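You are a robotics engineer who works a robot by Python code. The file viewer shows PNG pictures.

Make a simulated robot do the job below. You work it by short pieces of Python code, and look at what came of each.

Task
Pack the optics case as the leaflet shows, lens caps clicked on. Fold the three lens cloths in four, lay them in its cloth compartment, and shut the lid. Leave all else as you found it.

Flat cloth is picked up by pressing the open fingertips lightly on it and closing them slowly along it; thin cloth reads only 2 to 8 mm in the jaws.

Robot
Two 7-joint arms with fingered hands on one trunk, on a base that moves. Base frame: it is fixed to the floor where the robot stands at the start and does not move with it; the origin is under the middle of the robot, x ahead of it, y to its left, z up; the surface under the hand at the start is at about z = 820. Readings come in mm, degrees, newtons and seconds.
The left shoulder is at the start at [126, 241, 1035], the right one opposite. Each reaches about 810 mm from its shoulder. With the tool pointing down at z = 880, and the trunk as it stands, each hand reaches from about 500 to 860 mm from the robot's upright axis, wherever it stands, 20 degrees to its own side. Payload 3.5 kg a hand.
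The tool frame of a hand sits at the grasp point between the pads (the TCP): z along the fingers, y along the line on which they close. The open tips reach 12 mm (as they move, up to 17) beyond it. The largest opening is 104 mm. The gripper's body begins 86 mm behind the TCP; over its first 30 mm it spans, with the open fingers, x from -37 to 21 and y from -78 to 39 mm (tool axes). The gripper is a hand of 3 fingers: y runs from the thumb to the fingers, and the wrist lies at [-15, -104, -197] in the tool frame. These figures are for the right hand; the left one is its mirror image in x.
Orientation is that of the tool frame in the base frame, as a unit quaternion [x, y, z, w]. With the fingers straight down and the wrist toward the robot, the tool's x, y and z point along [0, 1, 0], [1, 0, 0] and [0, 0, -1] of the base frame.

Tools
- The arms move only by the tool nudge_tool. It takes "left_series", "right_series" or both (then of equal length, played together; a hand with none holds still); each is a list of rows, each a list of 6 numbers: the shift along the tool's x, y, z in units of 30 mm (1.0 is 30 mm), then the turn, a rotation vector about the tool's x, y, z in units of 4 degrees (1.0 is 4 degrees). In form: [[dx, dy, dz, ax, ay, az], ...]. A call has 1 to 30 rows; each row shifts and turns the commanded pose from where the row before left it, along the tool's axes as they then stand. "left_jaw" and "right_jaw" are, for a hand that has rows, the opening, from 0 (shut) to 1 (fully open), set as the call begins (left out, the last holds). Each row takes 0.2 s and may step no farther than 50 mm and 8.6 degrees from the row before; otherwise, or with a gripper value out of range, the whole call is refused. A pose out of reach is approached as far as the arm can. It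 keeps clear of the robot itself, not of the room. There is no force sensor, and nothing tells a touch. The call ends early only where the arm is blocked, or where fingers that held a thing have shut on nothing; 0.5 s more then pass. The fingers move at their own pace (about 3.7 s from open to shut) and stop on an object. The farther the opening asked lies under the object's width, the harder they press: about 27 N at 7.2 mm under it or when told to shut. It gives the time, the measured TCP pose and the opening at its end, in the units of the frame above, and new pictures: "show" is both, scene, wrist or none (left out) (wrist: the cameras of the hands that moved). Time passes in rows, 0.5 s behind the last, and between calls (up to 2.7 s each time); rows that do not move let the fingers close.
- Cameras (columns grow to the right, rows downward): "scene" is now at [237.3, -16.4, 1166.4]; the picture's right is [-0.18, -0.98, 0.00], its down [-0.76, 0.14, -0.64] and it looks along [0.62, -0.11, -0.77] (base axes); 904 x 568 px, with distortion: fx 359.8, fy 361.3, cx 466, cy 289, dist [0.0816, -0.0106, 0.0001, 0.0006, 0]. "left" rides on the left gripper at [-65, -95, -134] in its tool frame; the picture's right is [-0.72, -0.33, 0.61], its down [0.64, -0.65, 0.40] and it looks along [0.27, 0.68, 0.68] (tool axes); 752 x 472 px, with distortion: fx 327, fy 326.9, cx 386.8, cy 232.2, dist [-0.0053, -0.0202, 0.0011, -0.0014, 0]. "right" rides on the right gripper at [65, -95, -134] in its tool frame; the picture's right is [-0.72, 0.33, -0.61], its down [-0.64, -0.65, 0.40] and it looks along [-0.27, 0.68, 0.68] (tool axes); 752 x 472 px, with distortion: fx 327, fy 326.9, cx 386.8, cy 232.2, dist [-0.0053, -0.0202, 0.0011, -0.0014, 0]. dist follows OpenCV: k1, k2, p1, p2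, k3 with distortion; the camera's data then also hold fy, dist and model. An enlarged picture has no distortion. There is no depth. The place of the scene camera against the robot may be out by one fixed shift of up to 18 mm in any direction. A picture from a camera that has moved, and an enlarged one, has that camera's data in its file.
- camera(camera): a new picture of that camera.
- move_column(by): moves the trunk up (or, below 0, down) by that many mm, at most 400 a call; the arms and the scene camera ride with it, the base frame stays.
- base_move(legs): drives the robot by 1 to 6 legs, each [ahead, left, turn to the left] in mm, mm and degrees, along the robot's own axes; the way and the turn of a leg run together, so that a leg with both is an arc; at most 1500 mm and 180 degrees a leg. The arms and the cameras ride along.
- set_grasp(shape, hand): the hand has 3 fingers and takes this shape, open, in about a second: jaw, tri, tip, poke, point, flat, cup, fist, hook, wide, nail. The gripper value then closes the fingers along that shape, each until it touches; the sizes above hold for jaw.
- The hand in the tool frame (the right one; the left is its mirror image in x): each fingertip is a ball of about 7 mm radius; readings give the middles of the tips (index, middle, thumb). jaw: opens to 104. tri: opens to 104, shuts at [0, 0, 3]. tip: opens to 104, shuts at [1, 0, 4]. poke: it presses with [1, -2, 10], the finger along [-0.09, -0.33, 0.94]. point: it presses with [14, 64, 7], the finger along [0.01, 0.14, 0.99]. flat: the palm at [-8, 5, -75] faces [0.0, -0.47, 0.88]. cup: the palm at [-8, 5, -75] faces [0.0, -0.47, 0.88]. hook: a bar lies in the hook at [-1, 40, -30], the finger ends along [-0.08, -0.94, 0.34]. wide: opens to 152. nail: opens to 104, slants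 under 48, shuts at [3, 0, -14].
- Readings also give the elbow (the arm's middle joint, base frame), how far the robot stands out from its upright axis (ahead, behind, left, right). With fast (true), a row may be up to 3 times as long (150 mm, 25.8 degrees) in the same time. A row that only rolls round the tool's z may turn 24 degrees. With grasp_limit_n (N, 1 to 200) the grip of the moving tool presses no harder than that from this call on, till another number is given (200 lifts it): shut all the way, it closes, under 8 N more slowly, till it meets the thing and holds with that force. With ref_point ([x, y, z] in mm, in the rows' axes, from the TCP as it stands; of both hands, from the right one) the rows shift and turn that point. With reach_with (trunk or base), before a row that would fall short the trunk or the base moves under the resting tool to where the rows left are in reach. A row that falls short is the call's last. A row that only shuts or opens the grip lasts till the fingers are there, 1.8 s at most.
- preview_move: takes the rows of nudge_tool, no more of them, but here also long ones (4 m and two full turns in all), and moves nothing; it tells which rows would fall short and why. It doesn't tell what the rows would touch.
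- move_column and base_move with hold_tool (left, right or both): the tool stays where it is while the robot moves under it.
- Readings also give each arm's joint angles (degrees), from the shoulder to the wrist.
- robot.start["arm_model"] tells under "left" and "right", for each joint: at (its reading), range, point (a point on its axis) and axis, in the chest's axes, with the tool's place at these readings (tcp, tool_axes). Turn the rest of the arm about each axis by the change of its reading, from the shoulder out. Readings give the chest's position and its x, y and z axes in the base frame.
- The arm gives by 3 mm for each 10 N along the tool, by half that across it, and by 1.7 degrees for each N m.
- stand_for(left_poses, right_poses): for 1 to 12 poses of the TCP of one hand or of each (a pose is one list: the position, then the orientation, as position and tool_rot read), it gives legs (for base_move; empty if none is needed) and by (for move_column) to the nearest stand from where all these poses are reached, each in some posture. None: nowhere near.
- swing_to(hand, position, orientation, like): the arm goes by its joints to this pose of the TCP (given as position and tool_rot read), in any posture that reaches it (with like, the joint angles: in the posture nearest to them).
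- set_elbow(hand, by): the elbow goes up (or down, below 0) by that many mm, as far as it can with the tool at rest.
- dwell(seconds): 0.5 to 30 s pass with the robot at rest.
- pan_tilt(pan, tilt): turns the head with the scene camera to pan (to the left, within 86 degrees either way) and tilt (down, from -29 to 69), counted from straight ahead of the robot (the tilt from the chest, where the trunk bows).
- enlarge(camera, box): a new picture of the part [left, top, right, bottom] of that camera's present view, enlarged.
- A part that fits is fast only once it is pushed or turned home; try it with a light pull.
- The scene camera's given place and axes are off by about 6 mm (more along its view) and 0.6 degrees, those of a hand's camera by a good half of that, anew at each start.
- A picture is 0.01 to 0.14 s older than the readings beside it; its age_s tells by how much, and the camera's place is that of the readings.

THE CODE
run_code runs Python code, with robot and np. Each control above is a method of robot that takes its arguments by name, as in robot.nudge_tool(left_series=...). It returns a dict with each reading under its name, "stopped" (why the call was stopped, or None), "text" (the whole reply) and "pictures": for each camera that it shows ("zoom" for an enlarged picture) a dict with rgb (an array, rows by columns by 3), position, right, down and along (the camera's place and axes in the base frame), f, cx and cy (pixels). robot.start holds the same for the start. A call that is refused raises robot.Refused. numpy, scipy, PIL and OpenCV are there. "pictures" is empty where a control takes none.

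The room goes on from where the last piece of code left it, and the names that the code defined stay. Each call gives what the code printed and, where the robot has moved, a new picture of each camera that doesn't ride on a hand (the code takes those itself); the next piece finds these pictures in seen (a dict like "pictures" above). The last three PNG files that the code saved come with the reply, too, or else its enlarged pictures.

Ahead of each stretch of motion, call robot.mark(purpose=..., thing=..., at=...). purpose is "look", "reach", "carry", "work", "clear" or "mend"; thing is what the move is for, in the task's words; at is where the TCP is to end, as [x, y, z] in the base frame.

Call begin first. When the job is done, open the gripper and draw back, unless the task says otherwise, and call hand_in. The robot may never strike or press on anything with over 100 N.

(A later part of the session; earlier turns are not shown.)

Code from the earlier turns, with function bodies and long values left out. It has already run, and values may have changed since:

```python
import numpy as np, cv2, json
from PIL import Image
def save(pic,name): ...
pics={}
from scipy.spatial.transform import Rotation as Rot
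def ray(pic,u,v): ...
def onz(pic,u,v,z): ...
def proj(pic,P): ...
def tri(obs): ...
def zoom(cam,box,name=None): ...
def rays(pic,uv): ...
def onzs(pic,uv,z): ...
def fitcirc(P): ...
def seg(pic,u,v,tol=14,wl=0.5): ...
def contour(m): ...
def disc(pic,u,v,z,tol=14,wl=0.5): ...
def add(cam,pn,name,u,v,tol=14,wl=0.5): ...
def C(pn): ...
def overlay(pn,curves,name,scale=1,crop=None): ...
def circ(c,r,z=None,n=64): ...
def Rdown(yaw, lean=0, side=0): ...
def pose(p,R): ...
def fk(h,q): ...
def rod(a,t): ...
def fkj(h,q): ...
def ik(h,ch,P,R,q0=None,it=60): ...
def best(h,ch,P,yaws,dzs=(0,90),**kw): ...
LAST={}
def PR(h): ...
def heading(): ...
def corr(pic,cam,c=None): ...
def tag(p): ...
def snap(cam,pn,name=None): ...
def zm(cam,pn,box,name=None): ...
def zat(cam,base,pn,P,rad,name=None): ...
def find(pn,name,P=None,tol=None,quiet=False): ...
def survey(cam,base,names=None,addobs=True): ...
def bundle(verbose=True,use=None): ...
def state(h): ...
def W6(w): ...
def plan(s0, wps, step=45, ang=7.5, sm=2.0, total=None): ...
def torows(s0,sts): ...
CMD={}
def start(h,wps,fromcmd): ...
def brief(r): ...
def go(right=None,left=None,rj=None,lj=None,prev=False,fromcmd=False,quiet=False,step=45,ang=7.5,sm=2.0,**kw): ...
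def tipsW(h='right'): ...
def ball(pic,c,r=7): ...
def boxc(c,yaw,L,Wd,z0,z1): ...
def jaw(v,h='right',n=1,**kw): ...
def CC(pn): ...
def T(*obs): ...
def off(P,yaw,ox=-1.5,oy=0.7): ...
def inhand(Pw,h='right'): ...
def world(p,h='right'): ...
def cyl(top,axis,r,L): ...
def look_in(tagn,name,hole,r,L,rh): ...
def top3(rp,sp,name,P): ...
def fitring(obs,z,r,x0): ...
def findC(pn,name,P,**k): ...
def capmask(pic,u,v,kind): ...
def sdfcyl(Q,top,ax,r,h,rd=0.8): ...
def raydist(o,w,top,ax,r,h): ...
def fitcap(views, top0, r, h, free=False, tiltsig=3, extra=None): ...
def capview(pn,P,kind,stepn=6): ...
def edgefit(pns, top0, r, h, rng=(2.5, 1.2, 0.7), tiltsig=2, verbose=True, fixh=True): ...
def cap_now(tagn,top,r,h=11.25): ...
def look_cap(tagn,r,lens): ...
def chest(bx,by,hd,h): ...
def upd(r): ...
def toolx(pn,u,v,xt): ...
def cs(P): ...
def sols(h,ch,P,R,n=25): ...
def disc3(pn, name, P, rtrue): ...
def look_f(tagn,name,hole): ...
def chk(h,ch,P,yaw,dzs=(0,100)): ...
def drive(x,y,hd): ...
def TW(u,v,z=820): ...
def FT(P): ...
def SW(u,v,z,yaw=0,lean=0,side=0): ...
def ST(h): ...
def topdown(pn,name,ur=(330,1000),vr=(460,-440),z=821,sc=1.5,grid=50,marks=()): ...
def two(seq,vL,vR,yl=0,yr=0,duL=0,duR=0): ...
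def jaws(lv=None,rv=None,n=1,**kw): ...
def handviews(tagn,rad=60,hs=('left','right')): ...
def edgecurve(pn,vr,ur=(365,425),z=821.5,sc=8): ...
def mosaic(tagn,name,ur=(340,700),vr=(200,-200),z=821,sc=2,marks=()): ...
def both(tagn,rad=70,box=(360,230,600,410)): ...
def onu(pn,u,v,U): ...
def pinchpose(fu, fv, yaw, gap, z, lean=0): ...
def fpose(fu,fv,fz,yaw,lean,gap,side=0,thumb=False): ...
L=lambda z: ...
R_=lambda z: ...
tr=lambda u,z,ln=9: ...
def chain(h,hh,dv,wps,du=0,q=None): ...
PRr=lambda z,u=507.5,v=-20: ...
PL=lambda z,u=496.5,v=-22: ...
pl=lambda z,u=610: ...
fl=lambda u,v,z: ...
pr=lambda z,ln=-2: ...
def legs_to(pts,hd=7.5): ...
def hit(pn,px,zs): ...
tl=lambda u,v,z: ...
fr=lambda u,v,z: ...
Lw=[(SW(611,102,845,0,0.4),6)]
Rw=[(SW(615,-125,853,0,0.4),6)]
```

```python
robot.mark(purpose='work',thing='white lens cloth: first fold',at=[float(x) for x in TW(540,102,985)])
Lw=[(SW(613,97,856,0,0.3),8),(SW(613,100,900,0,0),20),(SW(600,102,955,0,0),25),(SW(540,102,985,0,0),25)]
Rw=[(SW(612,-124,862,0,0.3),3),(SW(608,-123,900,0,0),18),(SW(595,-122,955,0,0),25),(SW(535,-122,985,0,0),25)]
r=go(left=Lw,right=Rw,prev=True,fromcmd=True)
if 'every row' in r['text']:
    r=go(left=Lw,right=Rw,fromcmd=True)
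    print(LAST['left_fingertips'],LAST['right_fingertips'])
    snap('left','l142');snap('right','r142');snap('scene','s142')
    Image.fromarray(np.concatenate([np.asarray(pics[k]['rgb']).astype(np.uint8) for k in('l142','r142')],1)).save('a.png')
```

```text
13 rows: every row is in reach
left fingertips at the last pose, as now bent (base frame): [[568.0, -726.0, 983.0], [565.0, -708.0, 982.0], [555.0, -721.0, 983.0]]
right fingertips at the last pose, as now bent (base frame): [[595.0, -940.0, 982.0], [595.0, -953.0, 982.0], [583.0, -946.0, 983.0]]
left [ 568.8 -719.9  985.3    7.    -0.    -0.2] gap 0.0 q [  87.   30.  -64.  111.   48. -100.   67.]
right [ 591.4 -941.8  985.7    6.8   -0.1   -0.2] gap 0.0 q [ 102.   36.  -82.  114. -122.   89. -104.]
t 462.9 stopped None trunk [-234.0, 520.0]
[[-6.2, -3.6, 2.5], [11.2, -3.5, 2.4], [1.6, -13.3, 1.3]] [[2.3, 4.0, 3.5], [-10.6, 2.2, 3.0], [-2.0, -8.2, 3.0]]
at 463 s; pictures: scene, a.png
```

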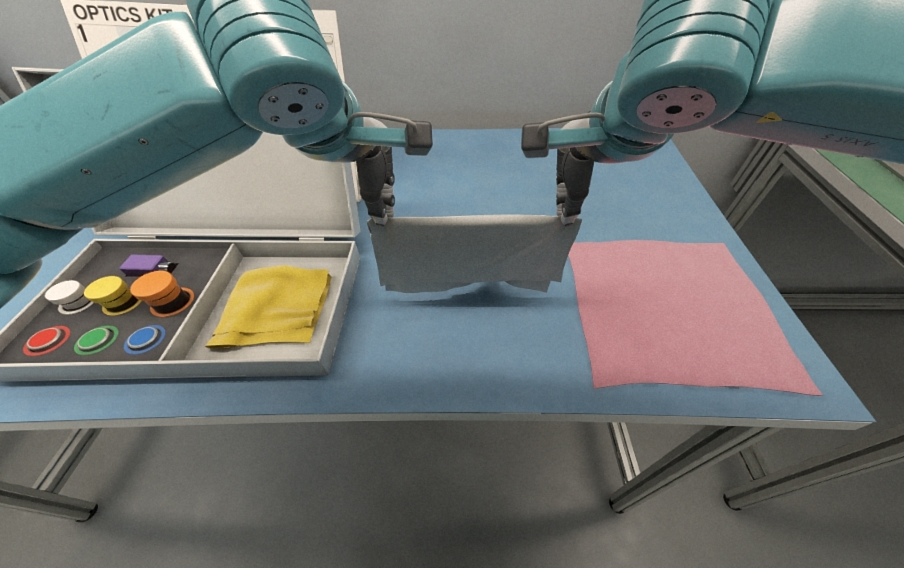

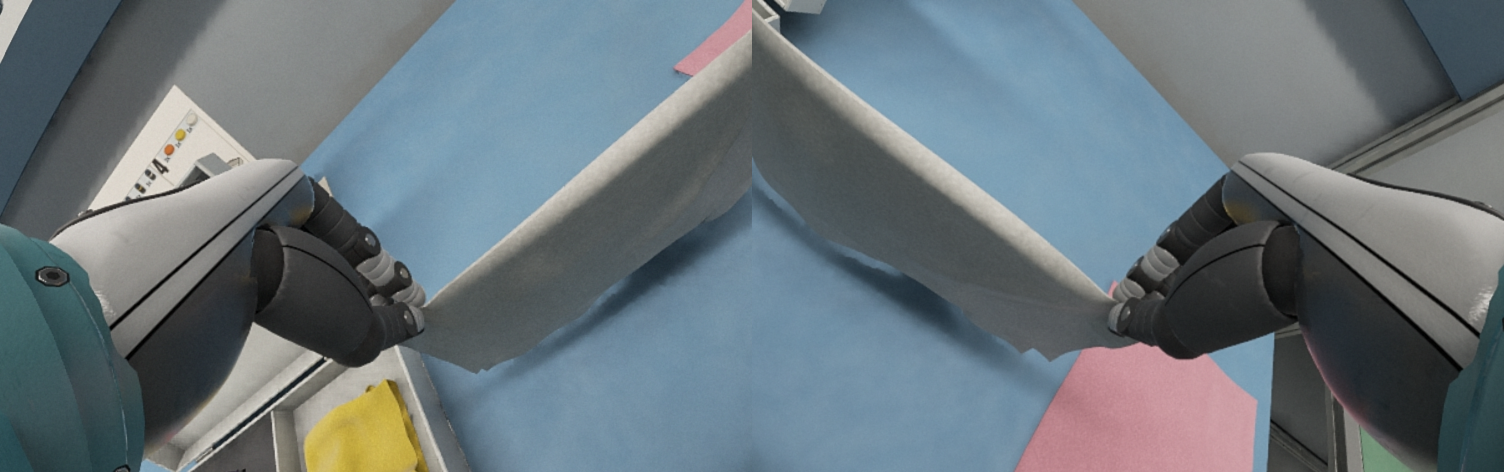

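```python
zm('scene','s142_x',[350,190,600,330],'a.png')
a=np.asarray(zm('left','l142_x',[400,280,600,406])['rgb']).astype(np.uint8);b=np.asarray(zm('right','r142_x',[190,270,390,396])['rgb']).astype(np.uint8)
Image.fromarray(np.concatenate([a,b],1)).save('b.png')
print(pics['s142_x']['rgb'].shape)
```

```text
(571, 904, 3)
at 465 s; pictures: a.png, b.png
```

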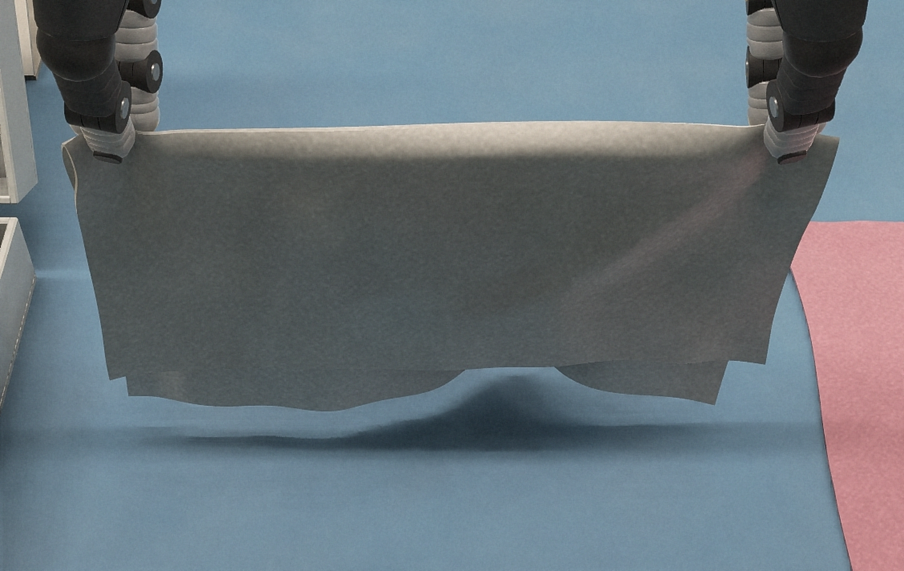

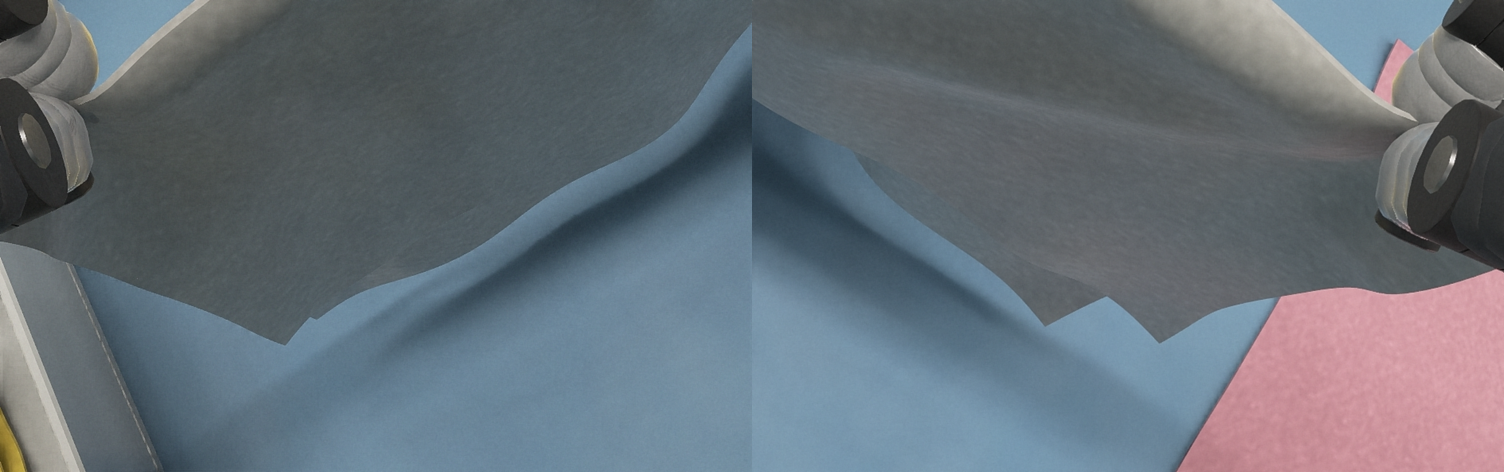

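```python
for nm,a,b in (('near L',('s142_x',109,379),('l142_x',285,345)),('far L',('s142_x',129,396),('l142_x',317,319)),('near R',('s142_x',765,364),('r142_x',1160-752,343)),('far R',('s142_x',714,404),('r142_x',1046-752,326))):
    P,e=T(a,b);print(nm,FT(P).round(1),np.round(e,1))
print(ST('left'),ST('right'))
```

```text
near L [524.4 128.4 854.9] [0.3 0.3]
far L [530.9 124.7 836.1] [0.6 0.6]
near R [ 532.2 -142.1  854.6] [0.3 0.3]
far R [ 529.4 -124.4  832. ] [0.3 0.3]
[539.8 102.1 985.3  -0.   -0.   -0.2] [ 535.2 -120.9  985.7   -0.2   -0.1   -0.2]
at 465 s; pictures: none, as the robot has not moved
```

```python
robot.mark(purpose='carry',thing='white lens cloth: lay the half-folded strip at the table edge',at=[float(x) for x in TW(464,102,843)])
r=upd(robot.base_move(legs=legs_to([(-180,-7)],hd=7.2)));CMD.clear()
print(FT([*LAST['robot x, y, heading'][:2],0]),LAST['robot x, y, heading'],ST('left'),ST('right'))
pth=[(328,975,25),(322,910,25),(365,878,20),(430,852,18),(462,843,12)]
Lw=[(SW(u+2,102,z,0,0),s) for u,z,s in pth];Rw=[(SW(u-2,-121,z,0,0),s) for u,z,s in pth]
r=go(left=Lw,right=Rw,prev=True)
if 'every row' in r['text']:
    r=go(left=Lw,right=Rw)
    snap('left','l143');snap('right','r143');snap('scene','s143')
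    Image.fromarray(np.concatenate([np.asarray(pics[k]['rgb']).astype(np.uint8) for k in('l143','r143')],1)).save('a.png')
    zm('scene','s143_x',[340,200,600,363],'b.png')
    topdown('s143_x','c.png',ur=(280,500),vr=(180,-200),z=821,sc=3,grid=20)
```

```text
[-185.7   -5.3    0. ] [-138.2, -914.9, 7.5] [357.  100.6 985.7   0.2  -0.2   0. ] [ 352.7 -122.3  986.    -0.    -0.1   -0.2]
16 rows: every row is in reach
left fingertips at the last pose, as now bent (base frame): [[491.0, -735.0, 841.0], [490.0, -718.0, 840.0], [481.0, -728.0, 841.0]]
right fingertips at the last pose, as now bent (base frame): [[521.0, -949.0, 839.0], [520.0, -962.0, 839.0], [508.0, -955.0, 840.0]]
left [ 494.1 -728.9  842.8    7.2   -0.1   -0.1] gap 0.0 q [ 77.  21. -71.  78.  37. -72.  56.]
right [ 516.1 -950.9  843.2    7.    -0.2   -0.1] gap 0.0 q [  89.   26.  -90.   82. -134.   65. -114.]
t 471.1 stopped None trunk [-235.0, 519.0]
at 471 s; pictures: scene, a.png, b.png, c.png
```

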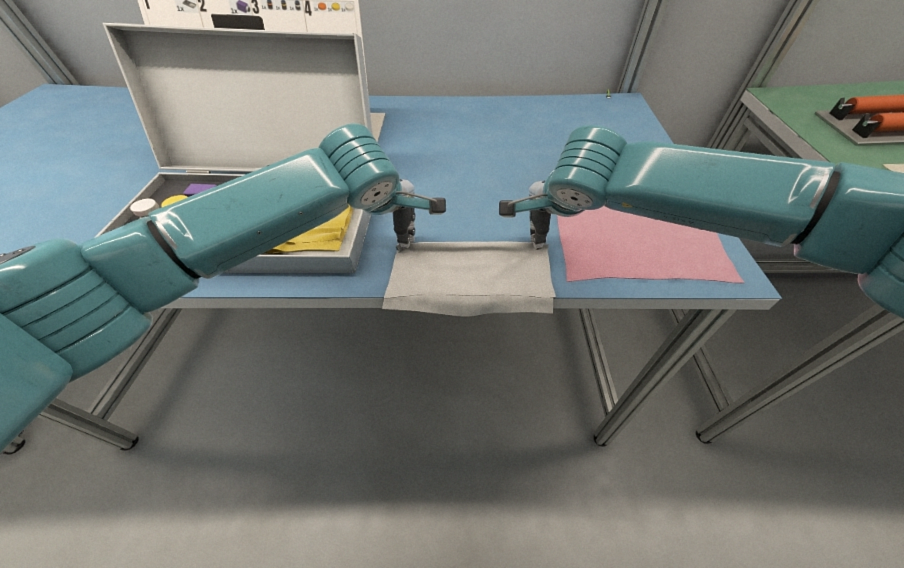

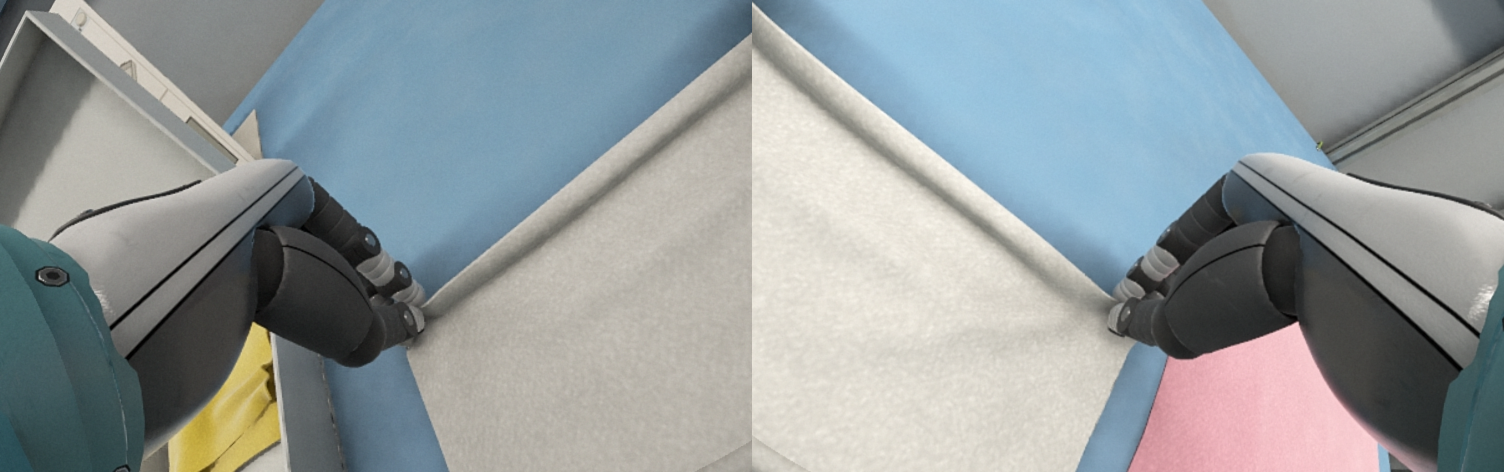

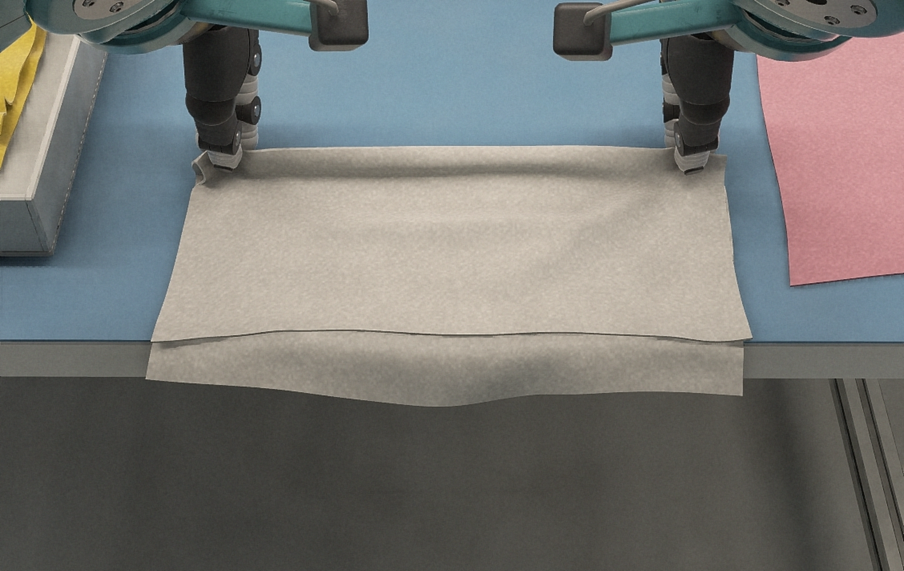

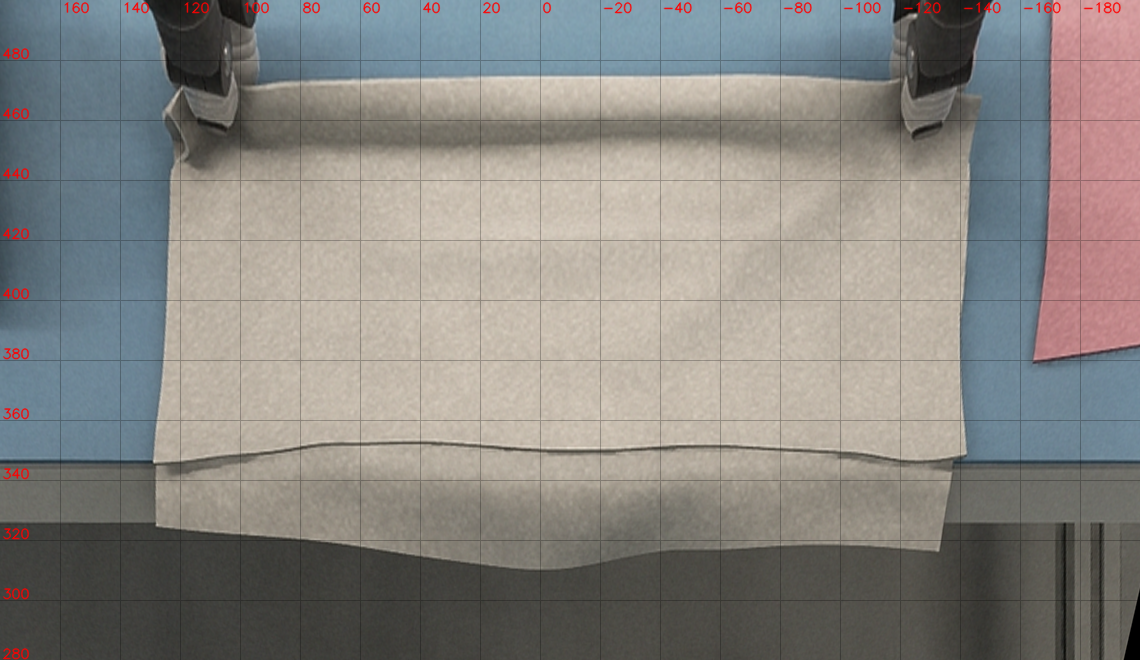

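```python
r=go(left=[(SW(465,102,838,0,0),5)],right=[(SW(461,-121,838,0,0),5)],fromcmd=True,sm=0,quiet=True)
r=jaws(0.28,0.28)
g=29
robot.mark(purpose='work',thing='white lens cloth: even the layers',at=[float(x) for x in TW(340,90,836)])
Lw=[(SW(465,101,862,0,-2),15),fpose(420,92,858,0,-8,g),(fpose(390,90,840,0,-8,g),20),(fpose(390,90,828.8,0,-8,g),6)]
Rw=[(SW(461,-120,862,0,-2),15),fpose(420,-108,858,0,-8,g),(fpose(390,-106,840,0,-8,g),20),(fpose(390,-106,829.2,0,-8,g),6)]
r=go(left=Lw,right=Rw,prev=True,fromcmd=True)
if 'every row' in r['text']:
    r=go(left=Lw,right=Rw,fromcmd=True)
    for h in('left','right'): print(h,[FT(t).round(1) for t in tipsW(h)],FT(CMD[h][:3]),ST(h))
    snap('left','l144');snap('right','r144');snap('scene','s144')
    Image.fromarray(np.concatenate([np.asarray(pics[k]['rgb']).astype(np.uint8) for k in('l144','r144')],1)).save('a.png')
    zm('scene','s144_x',[340,200,600,363],'b.png')
    topdown('s144_x','c.png',ur=(280,500),vr=(180,-200),z=821,sc=3,grid=20)
```

```text
left gap 29.6 tips [[-6.2, 21.7, 3.9], [10.9, 22.4, 3.4], [-0.6, -22.5, 3.3]] [465.  102.7 837.5   0.2  -0.1  -0.1]
right gap 28.9 tips [[6.4, 22.8, 3.2], [-11.1, 20.9, 3.6], [0.4, -22.9, 2.5]] [ 460.8 -121.9  837.8   -0.    -0.2   -0.2]
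t 473.3 None
9 rows: every row is in reach
left fingertips at the last pose, as now bent (base frame): [[423.0, -756.0, 829.0], [421.0, -739.0, 829.0], [379.0, -755.0, 836.0]]
right fingertips at the last pose, as now bent (base frame): [[445.0, -939.0, 829.0], [446.0, -956.0, 829.0], [402.0, -951.0, 837.0]]
left [ 401.2 -751.8  836.2    7.1   -7.8   -0.3] gap 29.6 q [ 75.  27. -73.  98.  41. -85.  65.]
right [ 425.  -947.8  836.7    7.    -8.    -0. ] gap 29.3 q [  88.   30.  -91.   99. -130.   76. -105.]
t 475.8 stopped None trunk [-235.0, 519.0]
left [array([390.5,  84.7, 829.4]), array([391.2, 101.8, 829.7]), array([346.8,  90.2, 836. ])] [369.   90.  835.8] [369.5  90.8 836.2   0.1  -7.8  -0.3]
right [array([ 391.4, -100.2,  830.4]), array([ 389.5, -117.7,  830.2]), array([ 346.2, -106.2,  837.4])] [ 369.  -106.   836.2] [ 369.3 -106.6  836.7   -0.    -8.    -0. ]
at 476 s; pictures: scene, a.png, b.png, c.png
```

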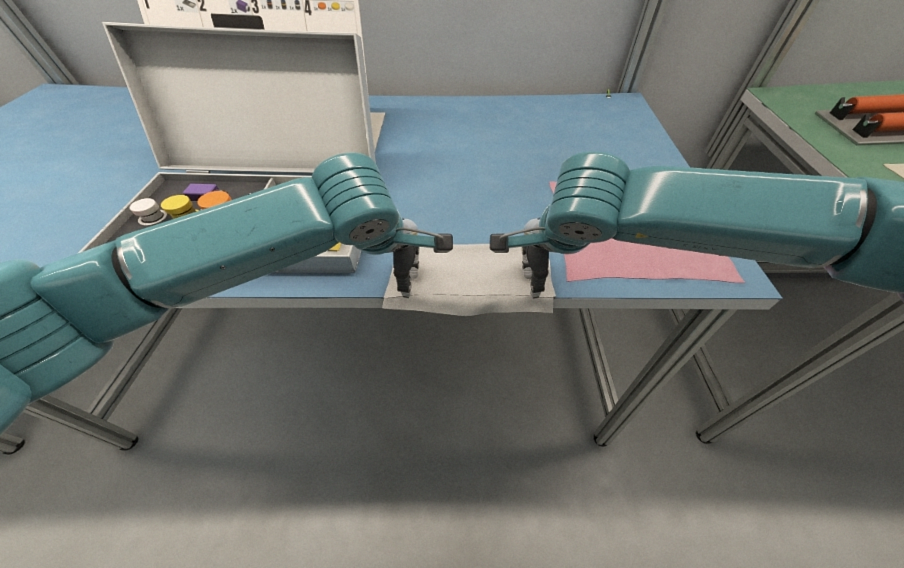

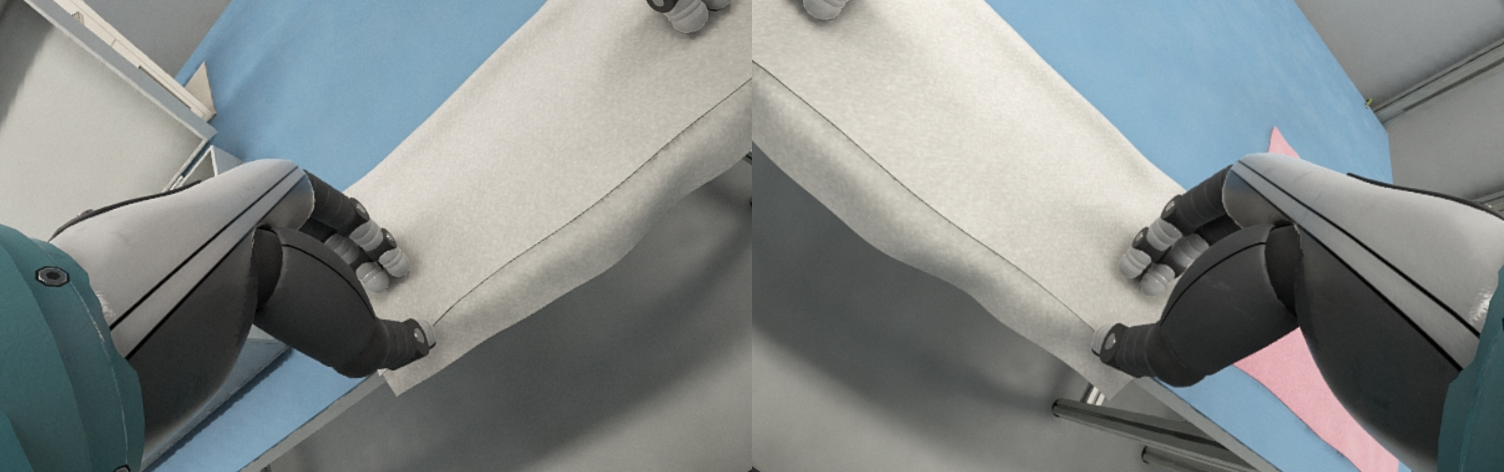

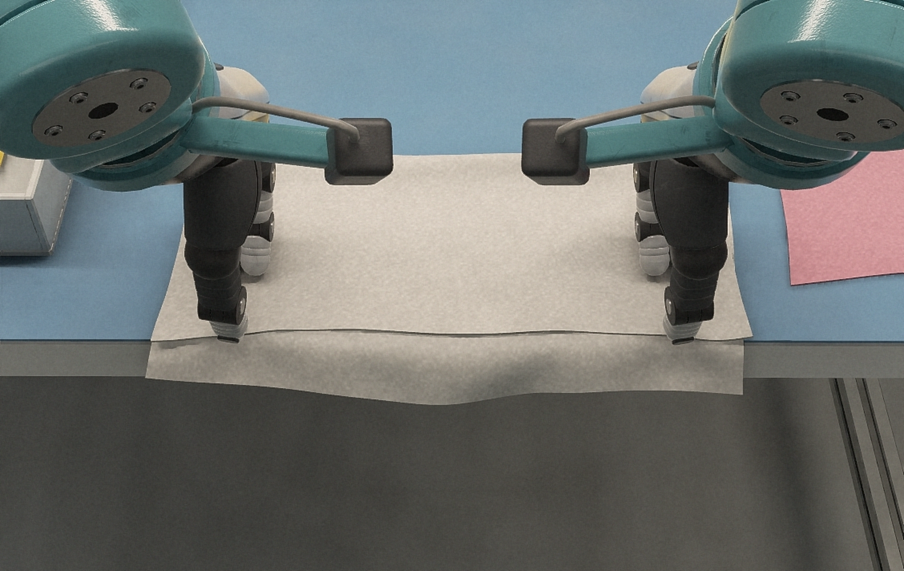

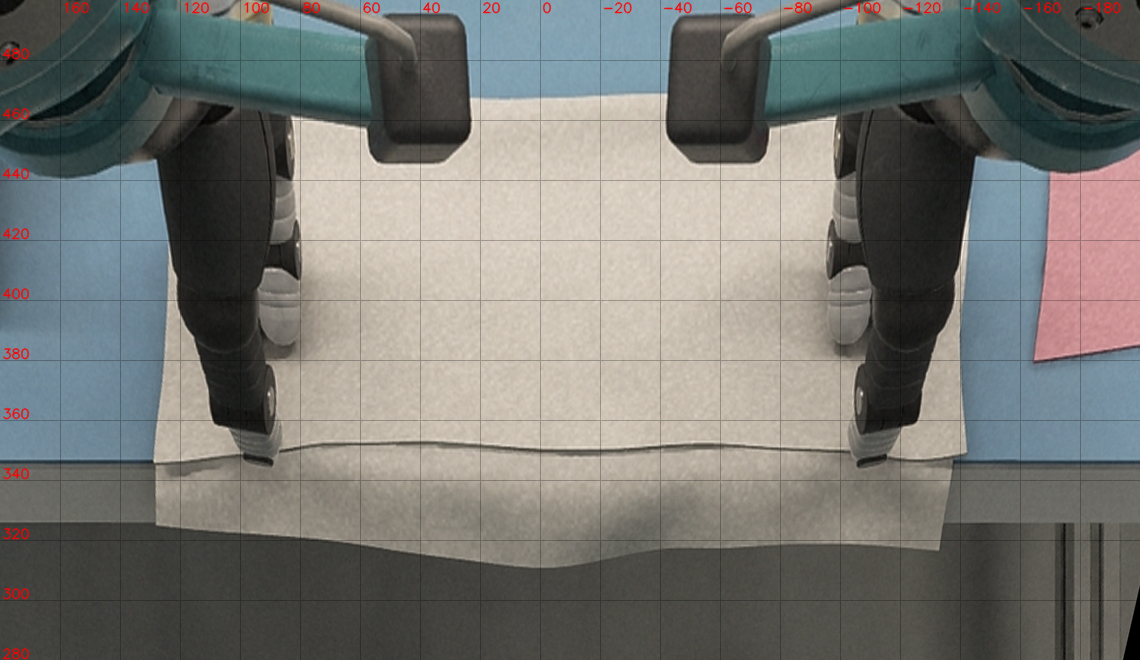

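```python
r=go(left=[(fpose(388,90,828.2,0,-8,g),3),(fpose(367,90,828.2,0,-8,g),6)],right=[(fpose(388,-106,828.7,0,-8,g),3),(fpose(363,-106,828.7,0,-8,g),6)],fromcmd=True,sm=1)
for h in('left','right'): print(h,[FT(t).round(1) for t in tipsW(h)],FT(CMD[h][:3]),ST(h))
def look(n,ur=(280,500),vr=(180,-200),box=(340,200,600,363)):
    snap('left','l%s'%n);snap('right','r%s'%n);snap('scene','s%s'%n)
    Image.fromarray(np.concatenate([np.asarray(pics[k+str(n)]['rgb']).astype(np.uint8) for k in'lr'],1)).save('a.png')
    zm('scene','s%s_x'%n,list(box),'b.png')
    topdown('s%s_x'%n,'c.png',ur=ur,vr=vr,z=821,sc=3,grid=20)
look(145)
```

```text
left [ 378.6 -755.1  836.1    7.1   -7.6   -0.3] gap 29.8 q [ 73.  29. -73. 104.  40. -87.  68.]
right [ 397.7 -951.1  836.4    7.    -7.8   -0. ] gap 29.8 q [  88.   32.  -91.  106. -132.   78. -101.]
t 477.5 stopped None trunk [-235.0, 519.0]
left [array([367.7,  84.2, 829.4]), array([367.1, 100.6, 829.4]), array([324. ,  89.7, 835.8])] [346.   90.  835.2] [346.7  90.3 836.1   0.1  -7.6  -0.3]
right [array([ 363.9, -100.1,  830.1]), array([ 362.8, -118. ,  829.1]), array([ 318.7, -106.1,  837. ])] [ 342.  -106.   835.7] [ 341.8 -106.5  836.4   -0.    -7.8   -0. ]
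at 478 s; pictures: scene, a.png, b.png, c.png
```

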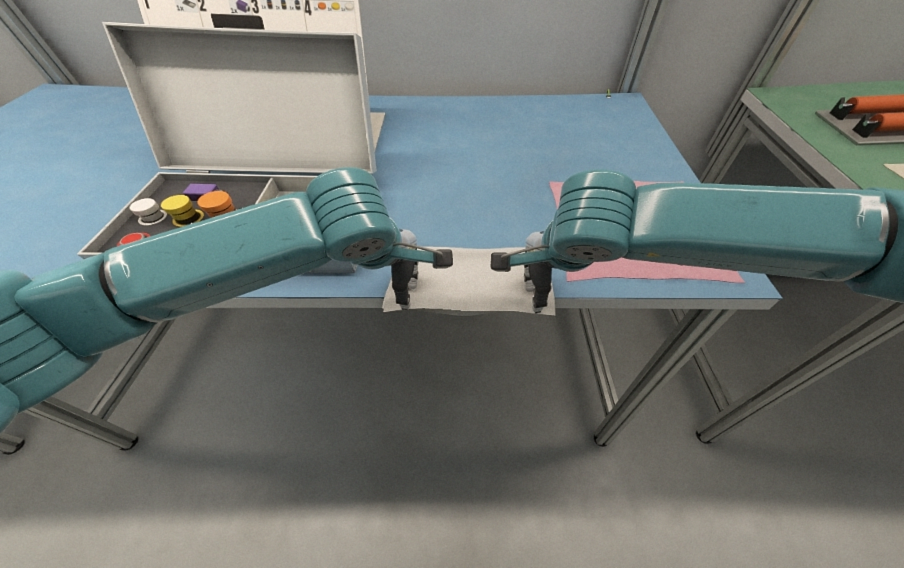

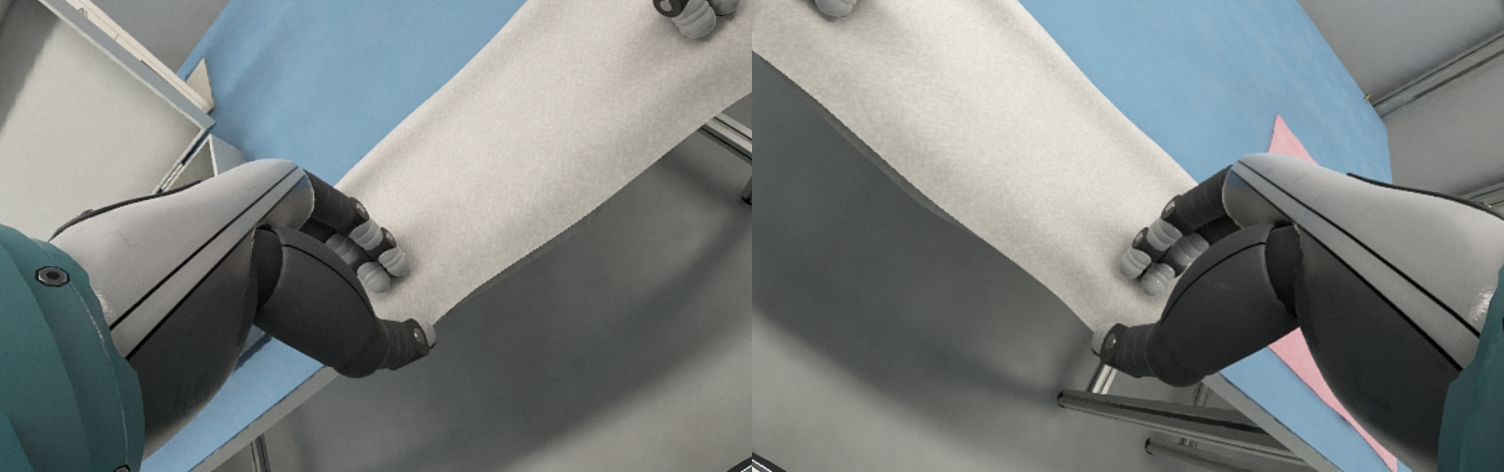

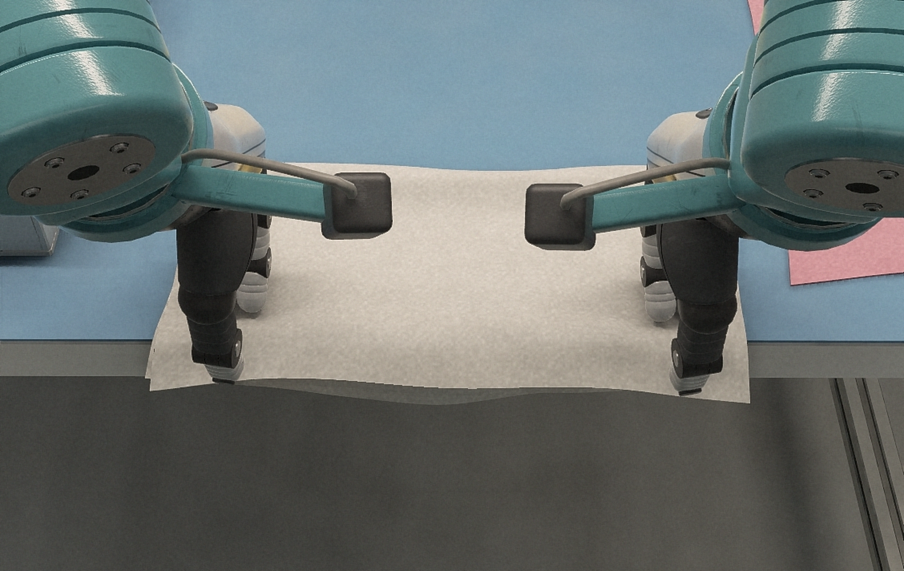

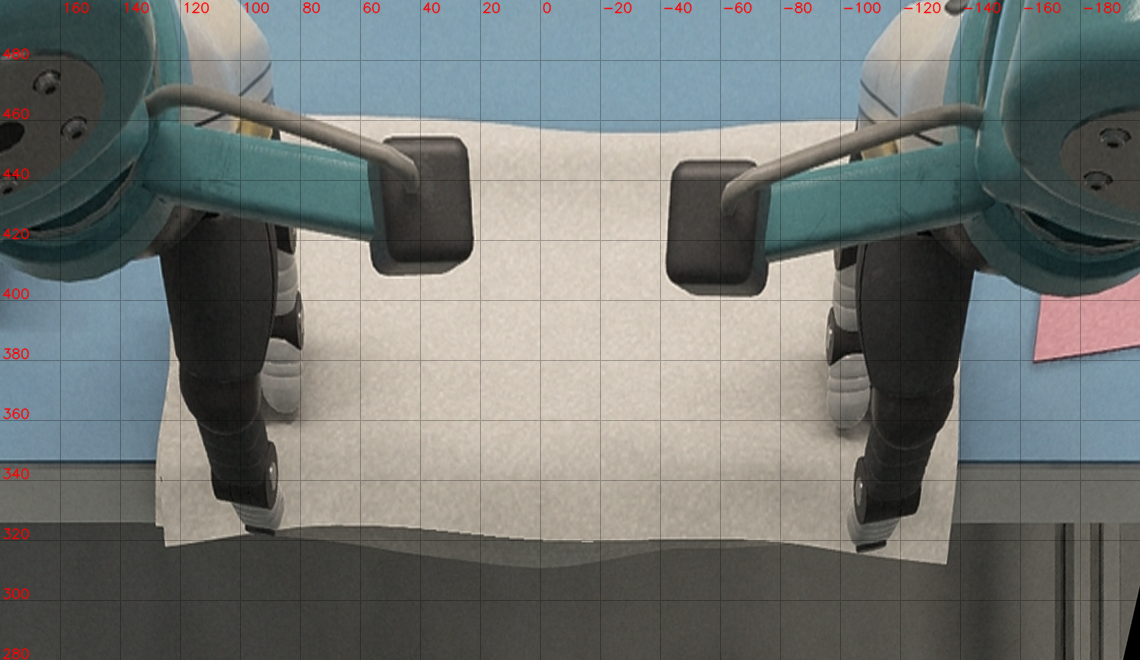

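```python
def go2(pairs,prev=False,fromcmd=True,ang=7.5,sm=1.5,lj=None,rj=None,quiet=False,**kw):
    # pairs: (left wp, right wp, step)
    S0={h:start(h,None,fromcmd) for h in('left','right')}
    pts={h:[W6(S0[h])] for h in S0};ts=[0]
    for l,r_,st in pairs:
        d=1e-3
        for h,w in(('left',l),('right',r_)):
            a=pts[h][-1];w=a.copy() if w is None else W6(w)
            an=max(np.degrees(Rot.from_matrix(Rdown(*a[3:]).T@Rdown(*w[3:])).magnitude()),np.linalg.norm(w[3:]-a[3:]))
            d=max(d,np.linalg.norm(w[:3]-a[:3])/st,an/ang);pts[h].append(w)
        ts.append(ts[-1]+d)
    ts=np.array(ts);n=int(np.ceil(ts[-1]+sm-1e-6));ts=ts*(n-sm)/ts[-1];PL={}
    for h in S0:
        p=np.array(pts[h]);out=[]
        for k in range(1,n+1):
            tt=np.linspace(k-sm,k,21) if sm>0 else np.array([k])
            out.append([np.interp(tt,ts,p[:,j]).mean() for j in range(6)])
        out[-1]=p[-1];PL[h]=np.array(out)
    RW={h:torows(S0[h],PL[h]) for h in S0}
    if prev:
        if n>30:
            idx=np.unique(np.linspace(0,n-1,30).round().astype(int)); RW={h:torows(S0[h],PL[h][idx]) for h in S0}
        r=robot.preview_move(**{h+'_series':RW[h] for h in S0});print(n,'rows:',r['text']);return r
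    for i in range(0,n,30):
        a={h+'_series':RW[h][i:i+30] for h in S0}
        if rj is not None: a['right_jaw']=float(rj)
        if lj is not None: a['left_jaw']=float(lj)
        r=upd(robot.nudge_tool(**a,**kw))
        for h in S0: CMD[h]=PL[h][min(i+29,n-1)].copy()
        if r['stopped']: print(r['text']);break
    if not quiet: brief(r)
    return r
tl=lambda u,z,v:SW(u+17.2,v,z+25.4,0,50)
vg=-28
P=[(SW(345,90,855,0,-4),SW(345,-108,856,0,-7),15),
   (SW(330,vg+90,875,0,12),SW(400,-125,868,0,-4),40),
   (SW(300,vg+25,852,0,42),SW(440,-110,866,0,-2),40),
   (SW(303,vg,832,0,50),SW(446,-70,860,0,-2),30),
   (tl(312,796,vg),SW(446,vg-10,855,0,-2),25),
   (tl(336,795.5,vg),SW(446,vg,850,0,-2),12)]
r=go2(P,prev=True)
```

```text
14 rows: every row is in reach
left fingertips at the last pose, as now bent (base frame): [[418.0, -875.0, 835.0], [415.0, -859.0, 834.0], [388.0, -873.0, 802.0]]
right fingertips at the last pose, as now bent (base frame): [[512.0, -852.0, 845.0], [514.0, -869.0, 845.0], [468.0, -864.0, 848.0]]
at 478 s; pictures: scene
```

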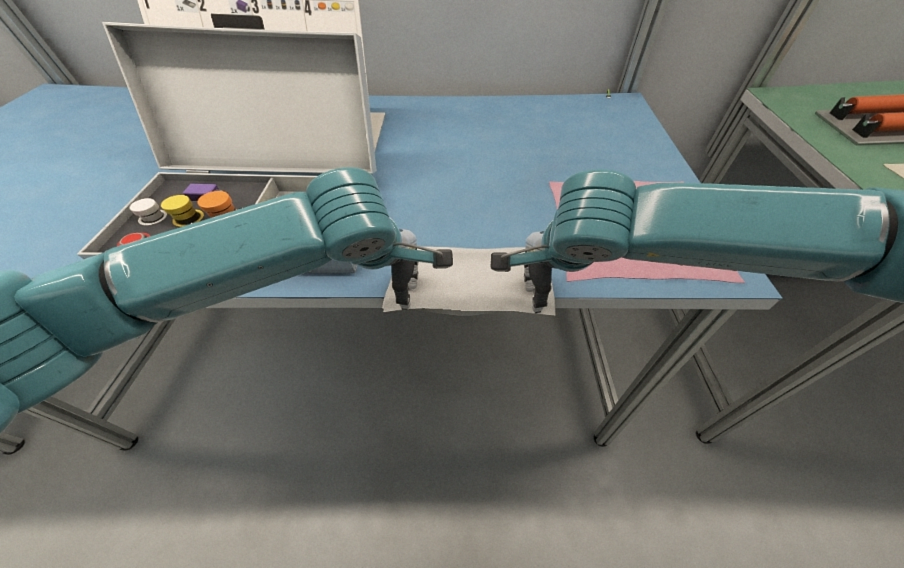

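```python
ims=[]
for z in (815,805,795):
    row=[]
    for pn in('s145_x','l145','r145'):
        topdown(pn,'t.png',ur=(300,370),vr=(60,-80),z=z,sc=4,grid=10);row.append(np.array(Image.open('t.png')))
    ims.append(np.concatenate(row,1))
Image.fromarray(np.concatenate(ims,0)).save('a.png')
import os;os.remove('t.png')
```

```text
at 478 s; pictures: a.png
```

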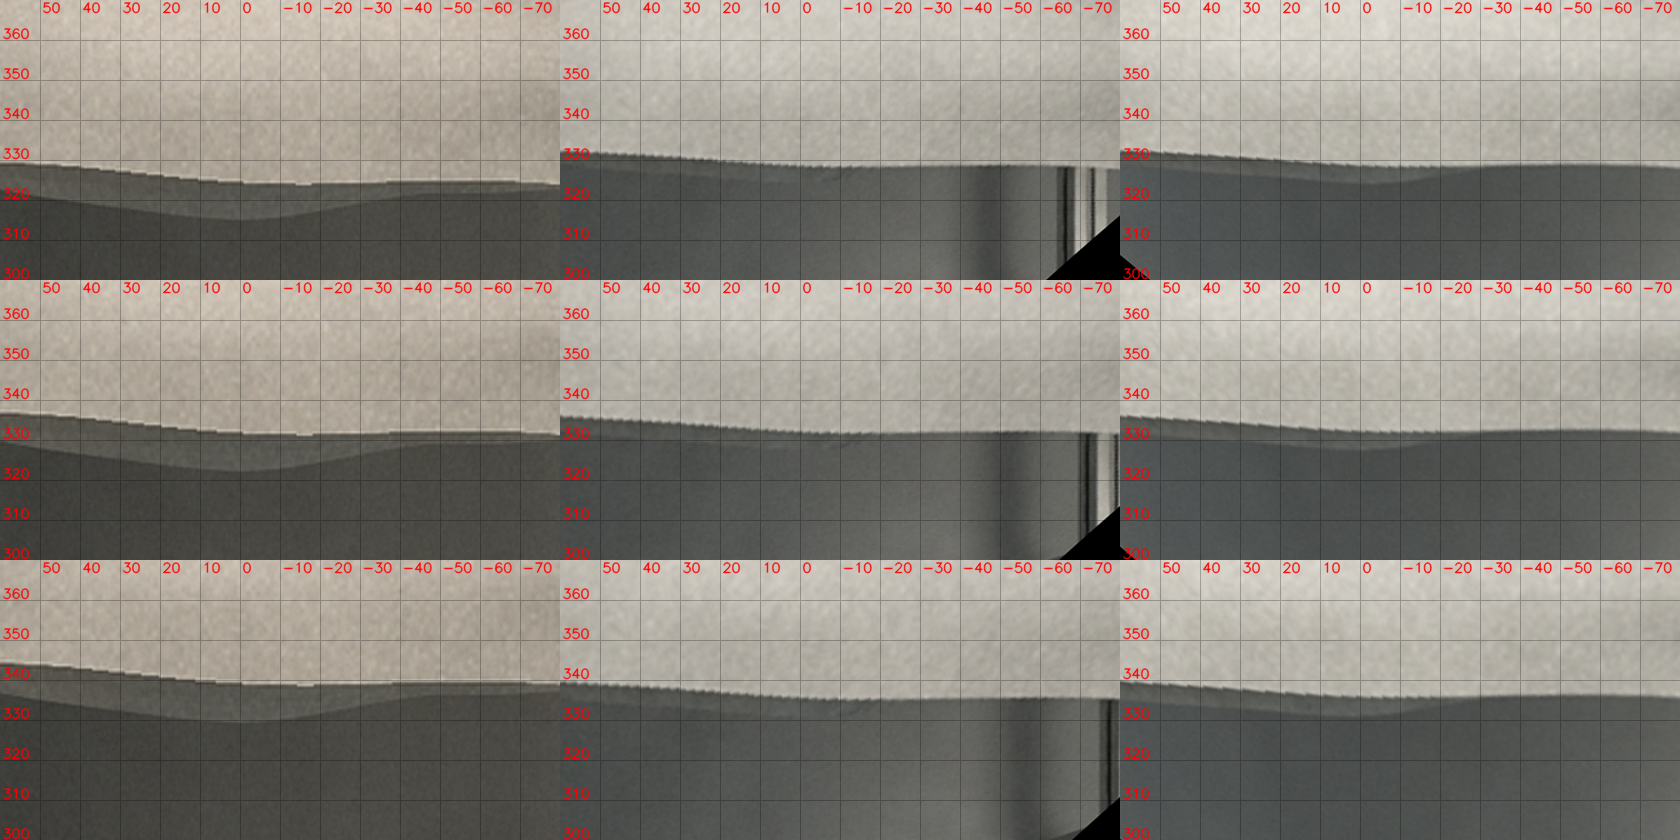

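```python
G=60
th=lambda u,z,v,G=G: fpose(u,v,z,0,50,G,thumb=True)
robot.mark(purpose='reach',thing='white lens cloth: edge and crease for the second fold',at=[float(x) for x in TW(342,vg,832)])
P=[(SW(345,90,855,0,-4),SW(345,-108,856,0,-7),15),
   (SW(328,vg+90,877,0,12),SW(400,-125,868,0,-4),40),
   (SW(298,vg+25,854,0,42),SW(440,-110,866,0,-2),40),
   (th(290,797,vg),SW(444,-70,860,0,-2),30),
   (th(312,782,vg),SW(444,vg-10,855,0,-2),20),
   (th(339.5,781,vg),SW(444,vg,848,0,-2),12)]
r=go2(P,prev=True)
if 'every row' in r['text']:
    r=go2(P,lj=G/104,rj=40/104)
    for h in('left','right'): print(h,[FT(t).round(1) for t in tipsW(h)],FT(CMD[h][:3]),ST(h))
    Image.fromarray(both('146',rad=60)).save('a.png')
    snap('scene','s146');zm('scene','s146_x',[340,200,600,363],'b.png')
```

```text
15 rows: every row is in reach
left fingertips at the last pose, as now bent (base frame): [[426.0, -874.0, 826.0], [423.0, -857.0, 825.0], [397.0, -872.0, 793.0]]
right fingertips at the last pose, as now bent (base frame): [[510.0, -853.0, 843.0], [512.0, -870.0, 843.0], [466.0, -864.0, 846.0]]
left [ 408.2 -869.8  811.3    6.9   50.2    0.3] gap 59.5 q [  61.    9. -102.   92.  -38.  -91.  104.]
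right [ 489.  -861.8  848.     7.1   -2.4   -0.1] gap 40.5 q [  90.   12.  -90.   74. -132.   71. -109.]
t 481.4 stopped None trunk [-235.0, 519.0]
left [array([389.1, -33.4, 837.3]), array([388.7, -15.9, 837.4]), array([339.7, -27.1, 780.1])] [361.8 -28.  811.6] [362.1 -27.1 811.3  -0.1  50.2   0.3]
right [array([470.2, -22.8, 843. ]), array([470. , -40.4, 843. ]), array([415.4, -29.7, 846.1])] [444. -28. 848.] [443.3 -29.  848.    0.1  -2.4  -0.1]
at 481 s; pictures: scene, a.png, b.png
```

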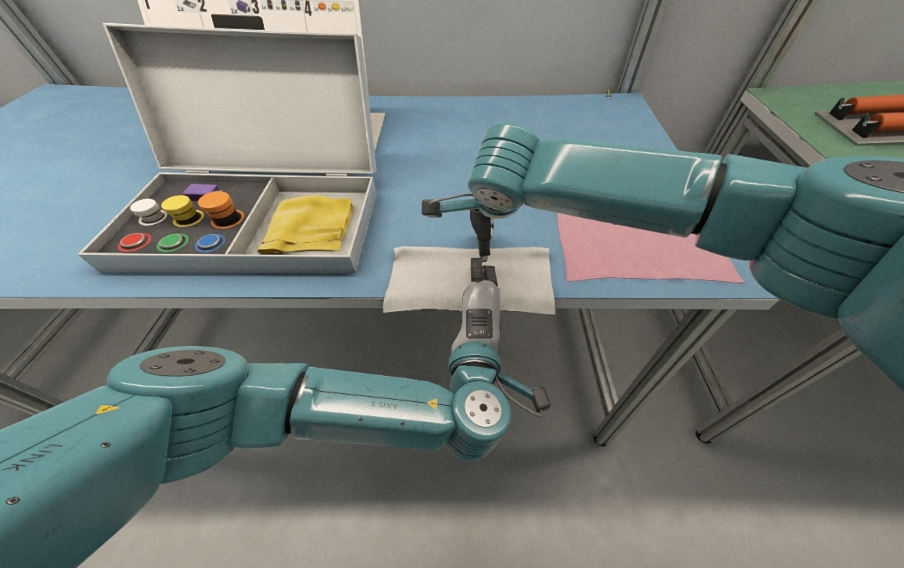

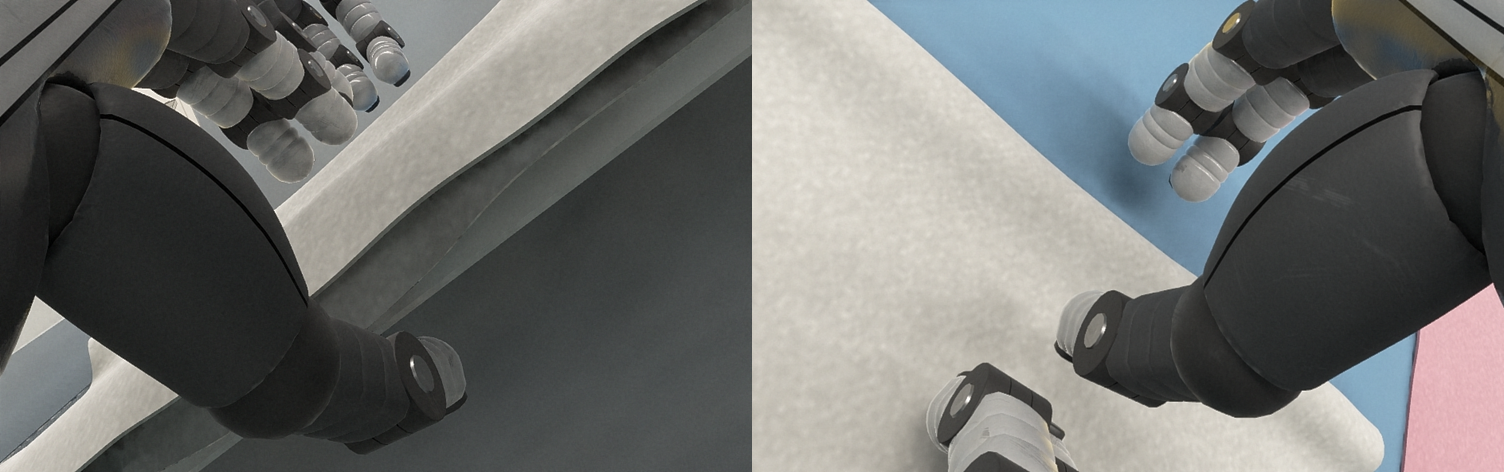

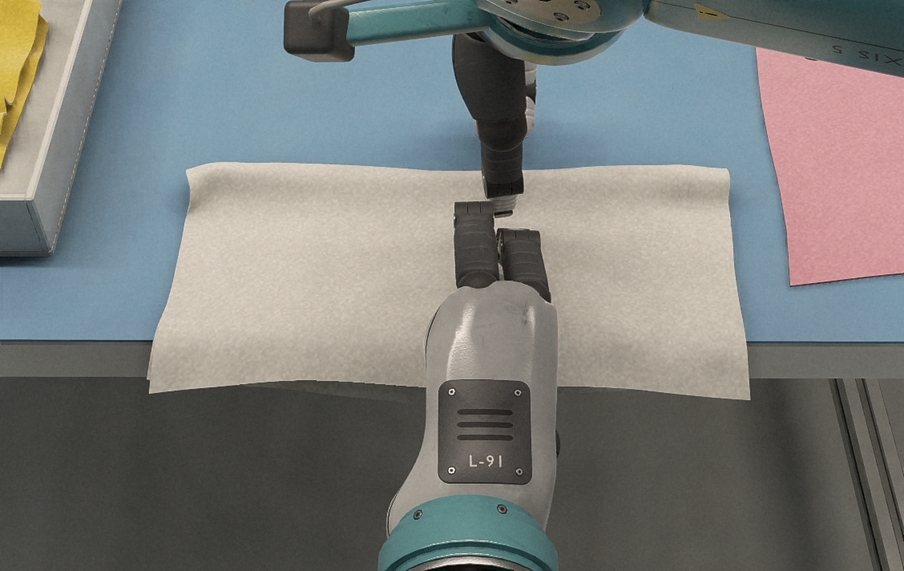

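```python
r=go(left=[(th(338.8,789,vg),5),(th(334,798,vg),6),(th(329,807,vg),6),(th(328,813,vg),6)],fromcmd=True,sm=1,quiet=True)
print([FT(t).round(1) for t in tipsW('left')],r['stopped'])
Image.fromarray(both('147',rad=60)).save('a.png')
snap('scene','s147');zm('scene','s147_x',[340,200,600,363],'b.png')
```

```text
[array([377.7, -33.8, 869.6]), array([377.3, -16.3, 869.7]), array([328.1, -27.6, 812.5])] None
at 483 s; pictures: scene, a.png, b.png
```

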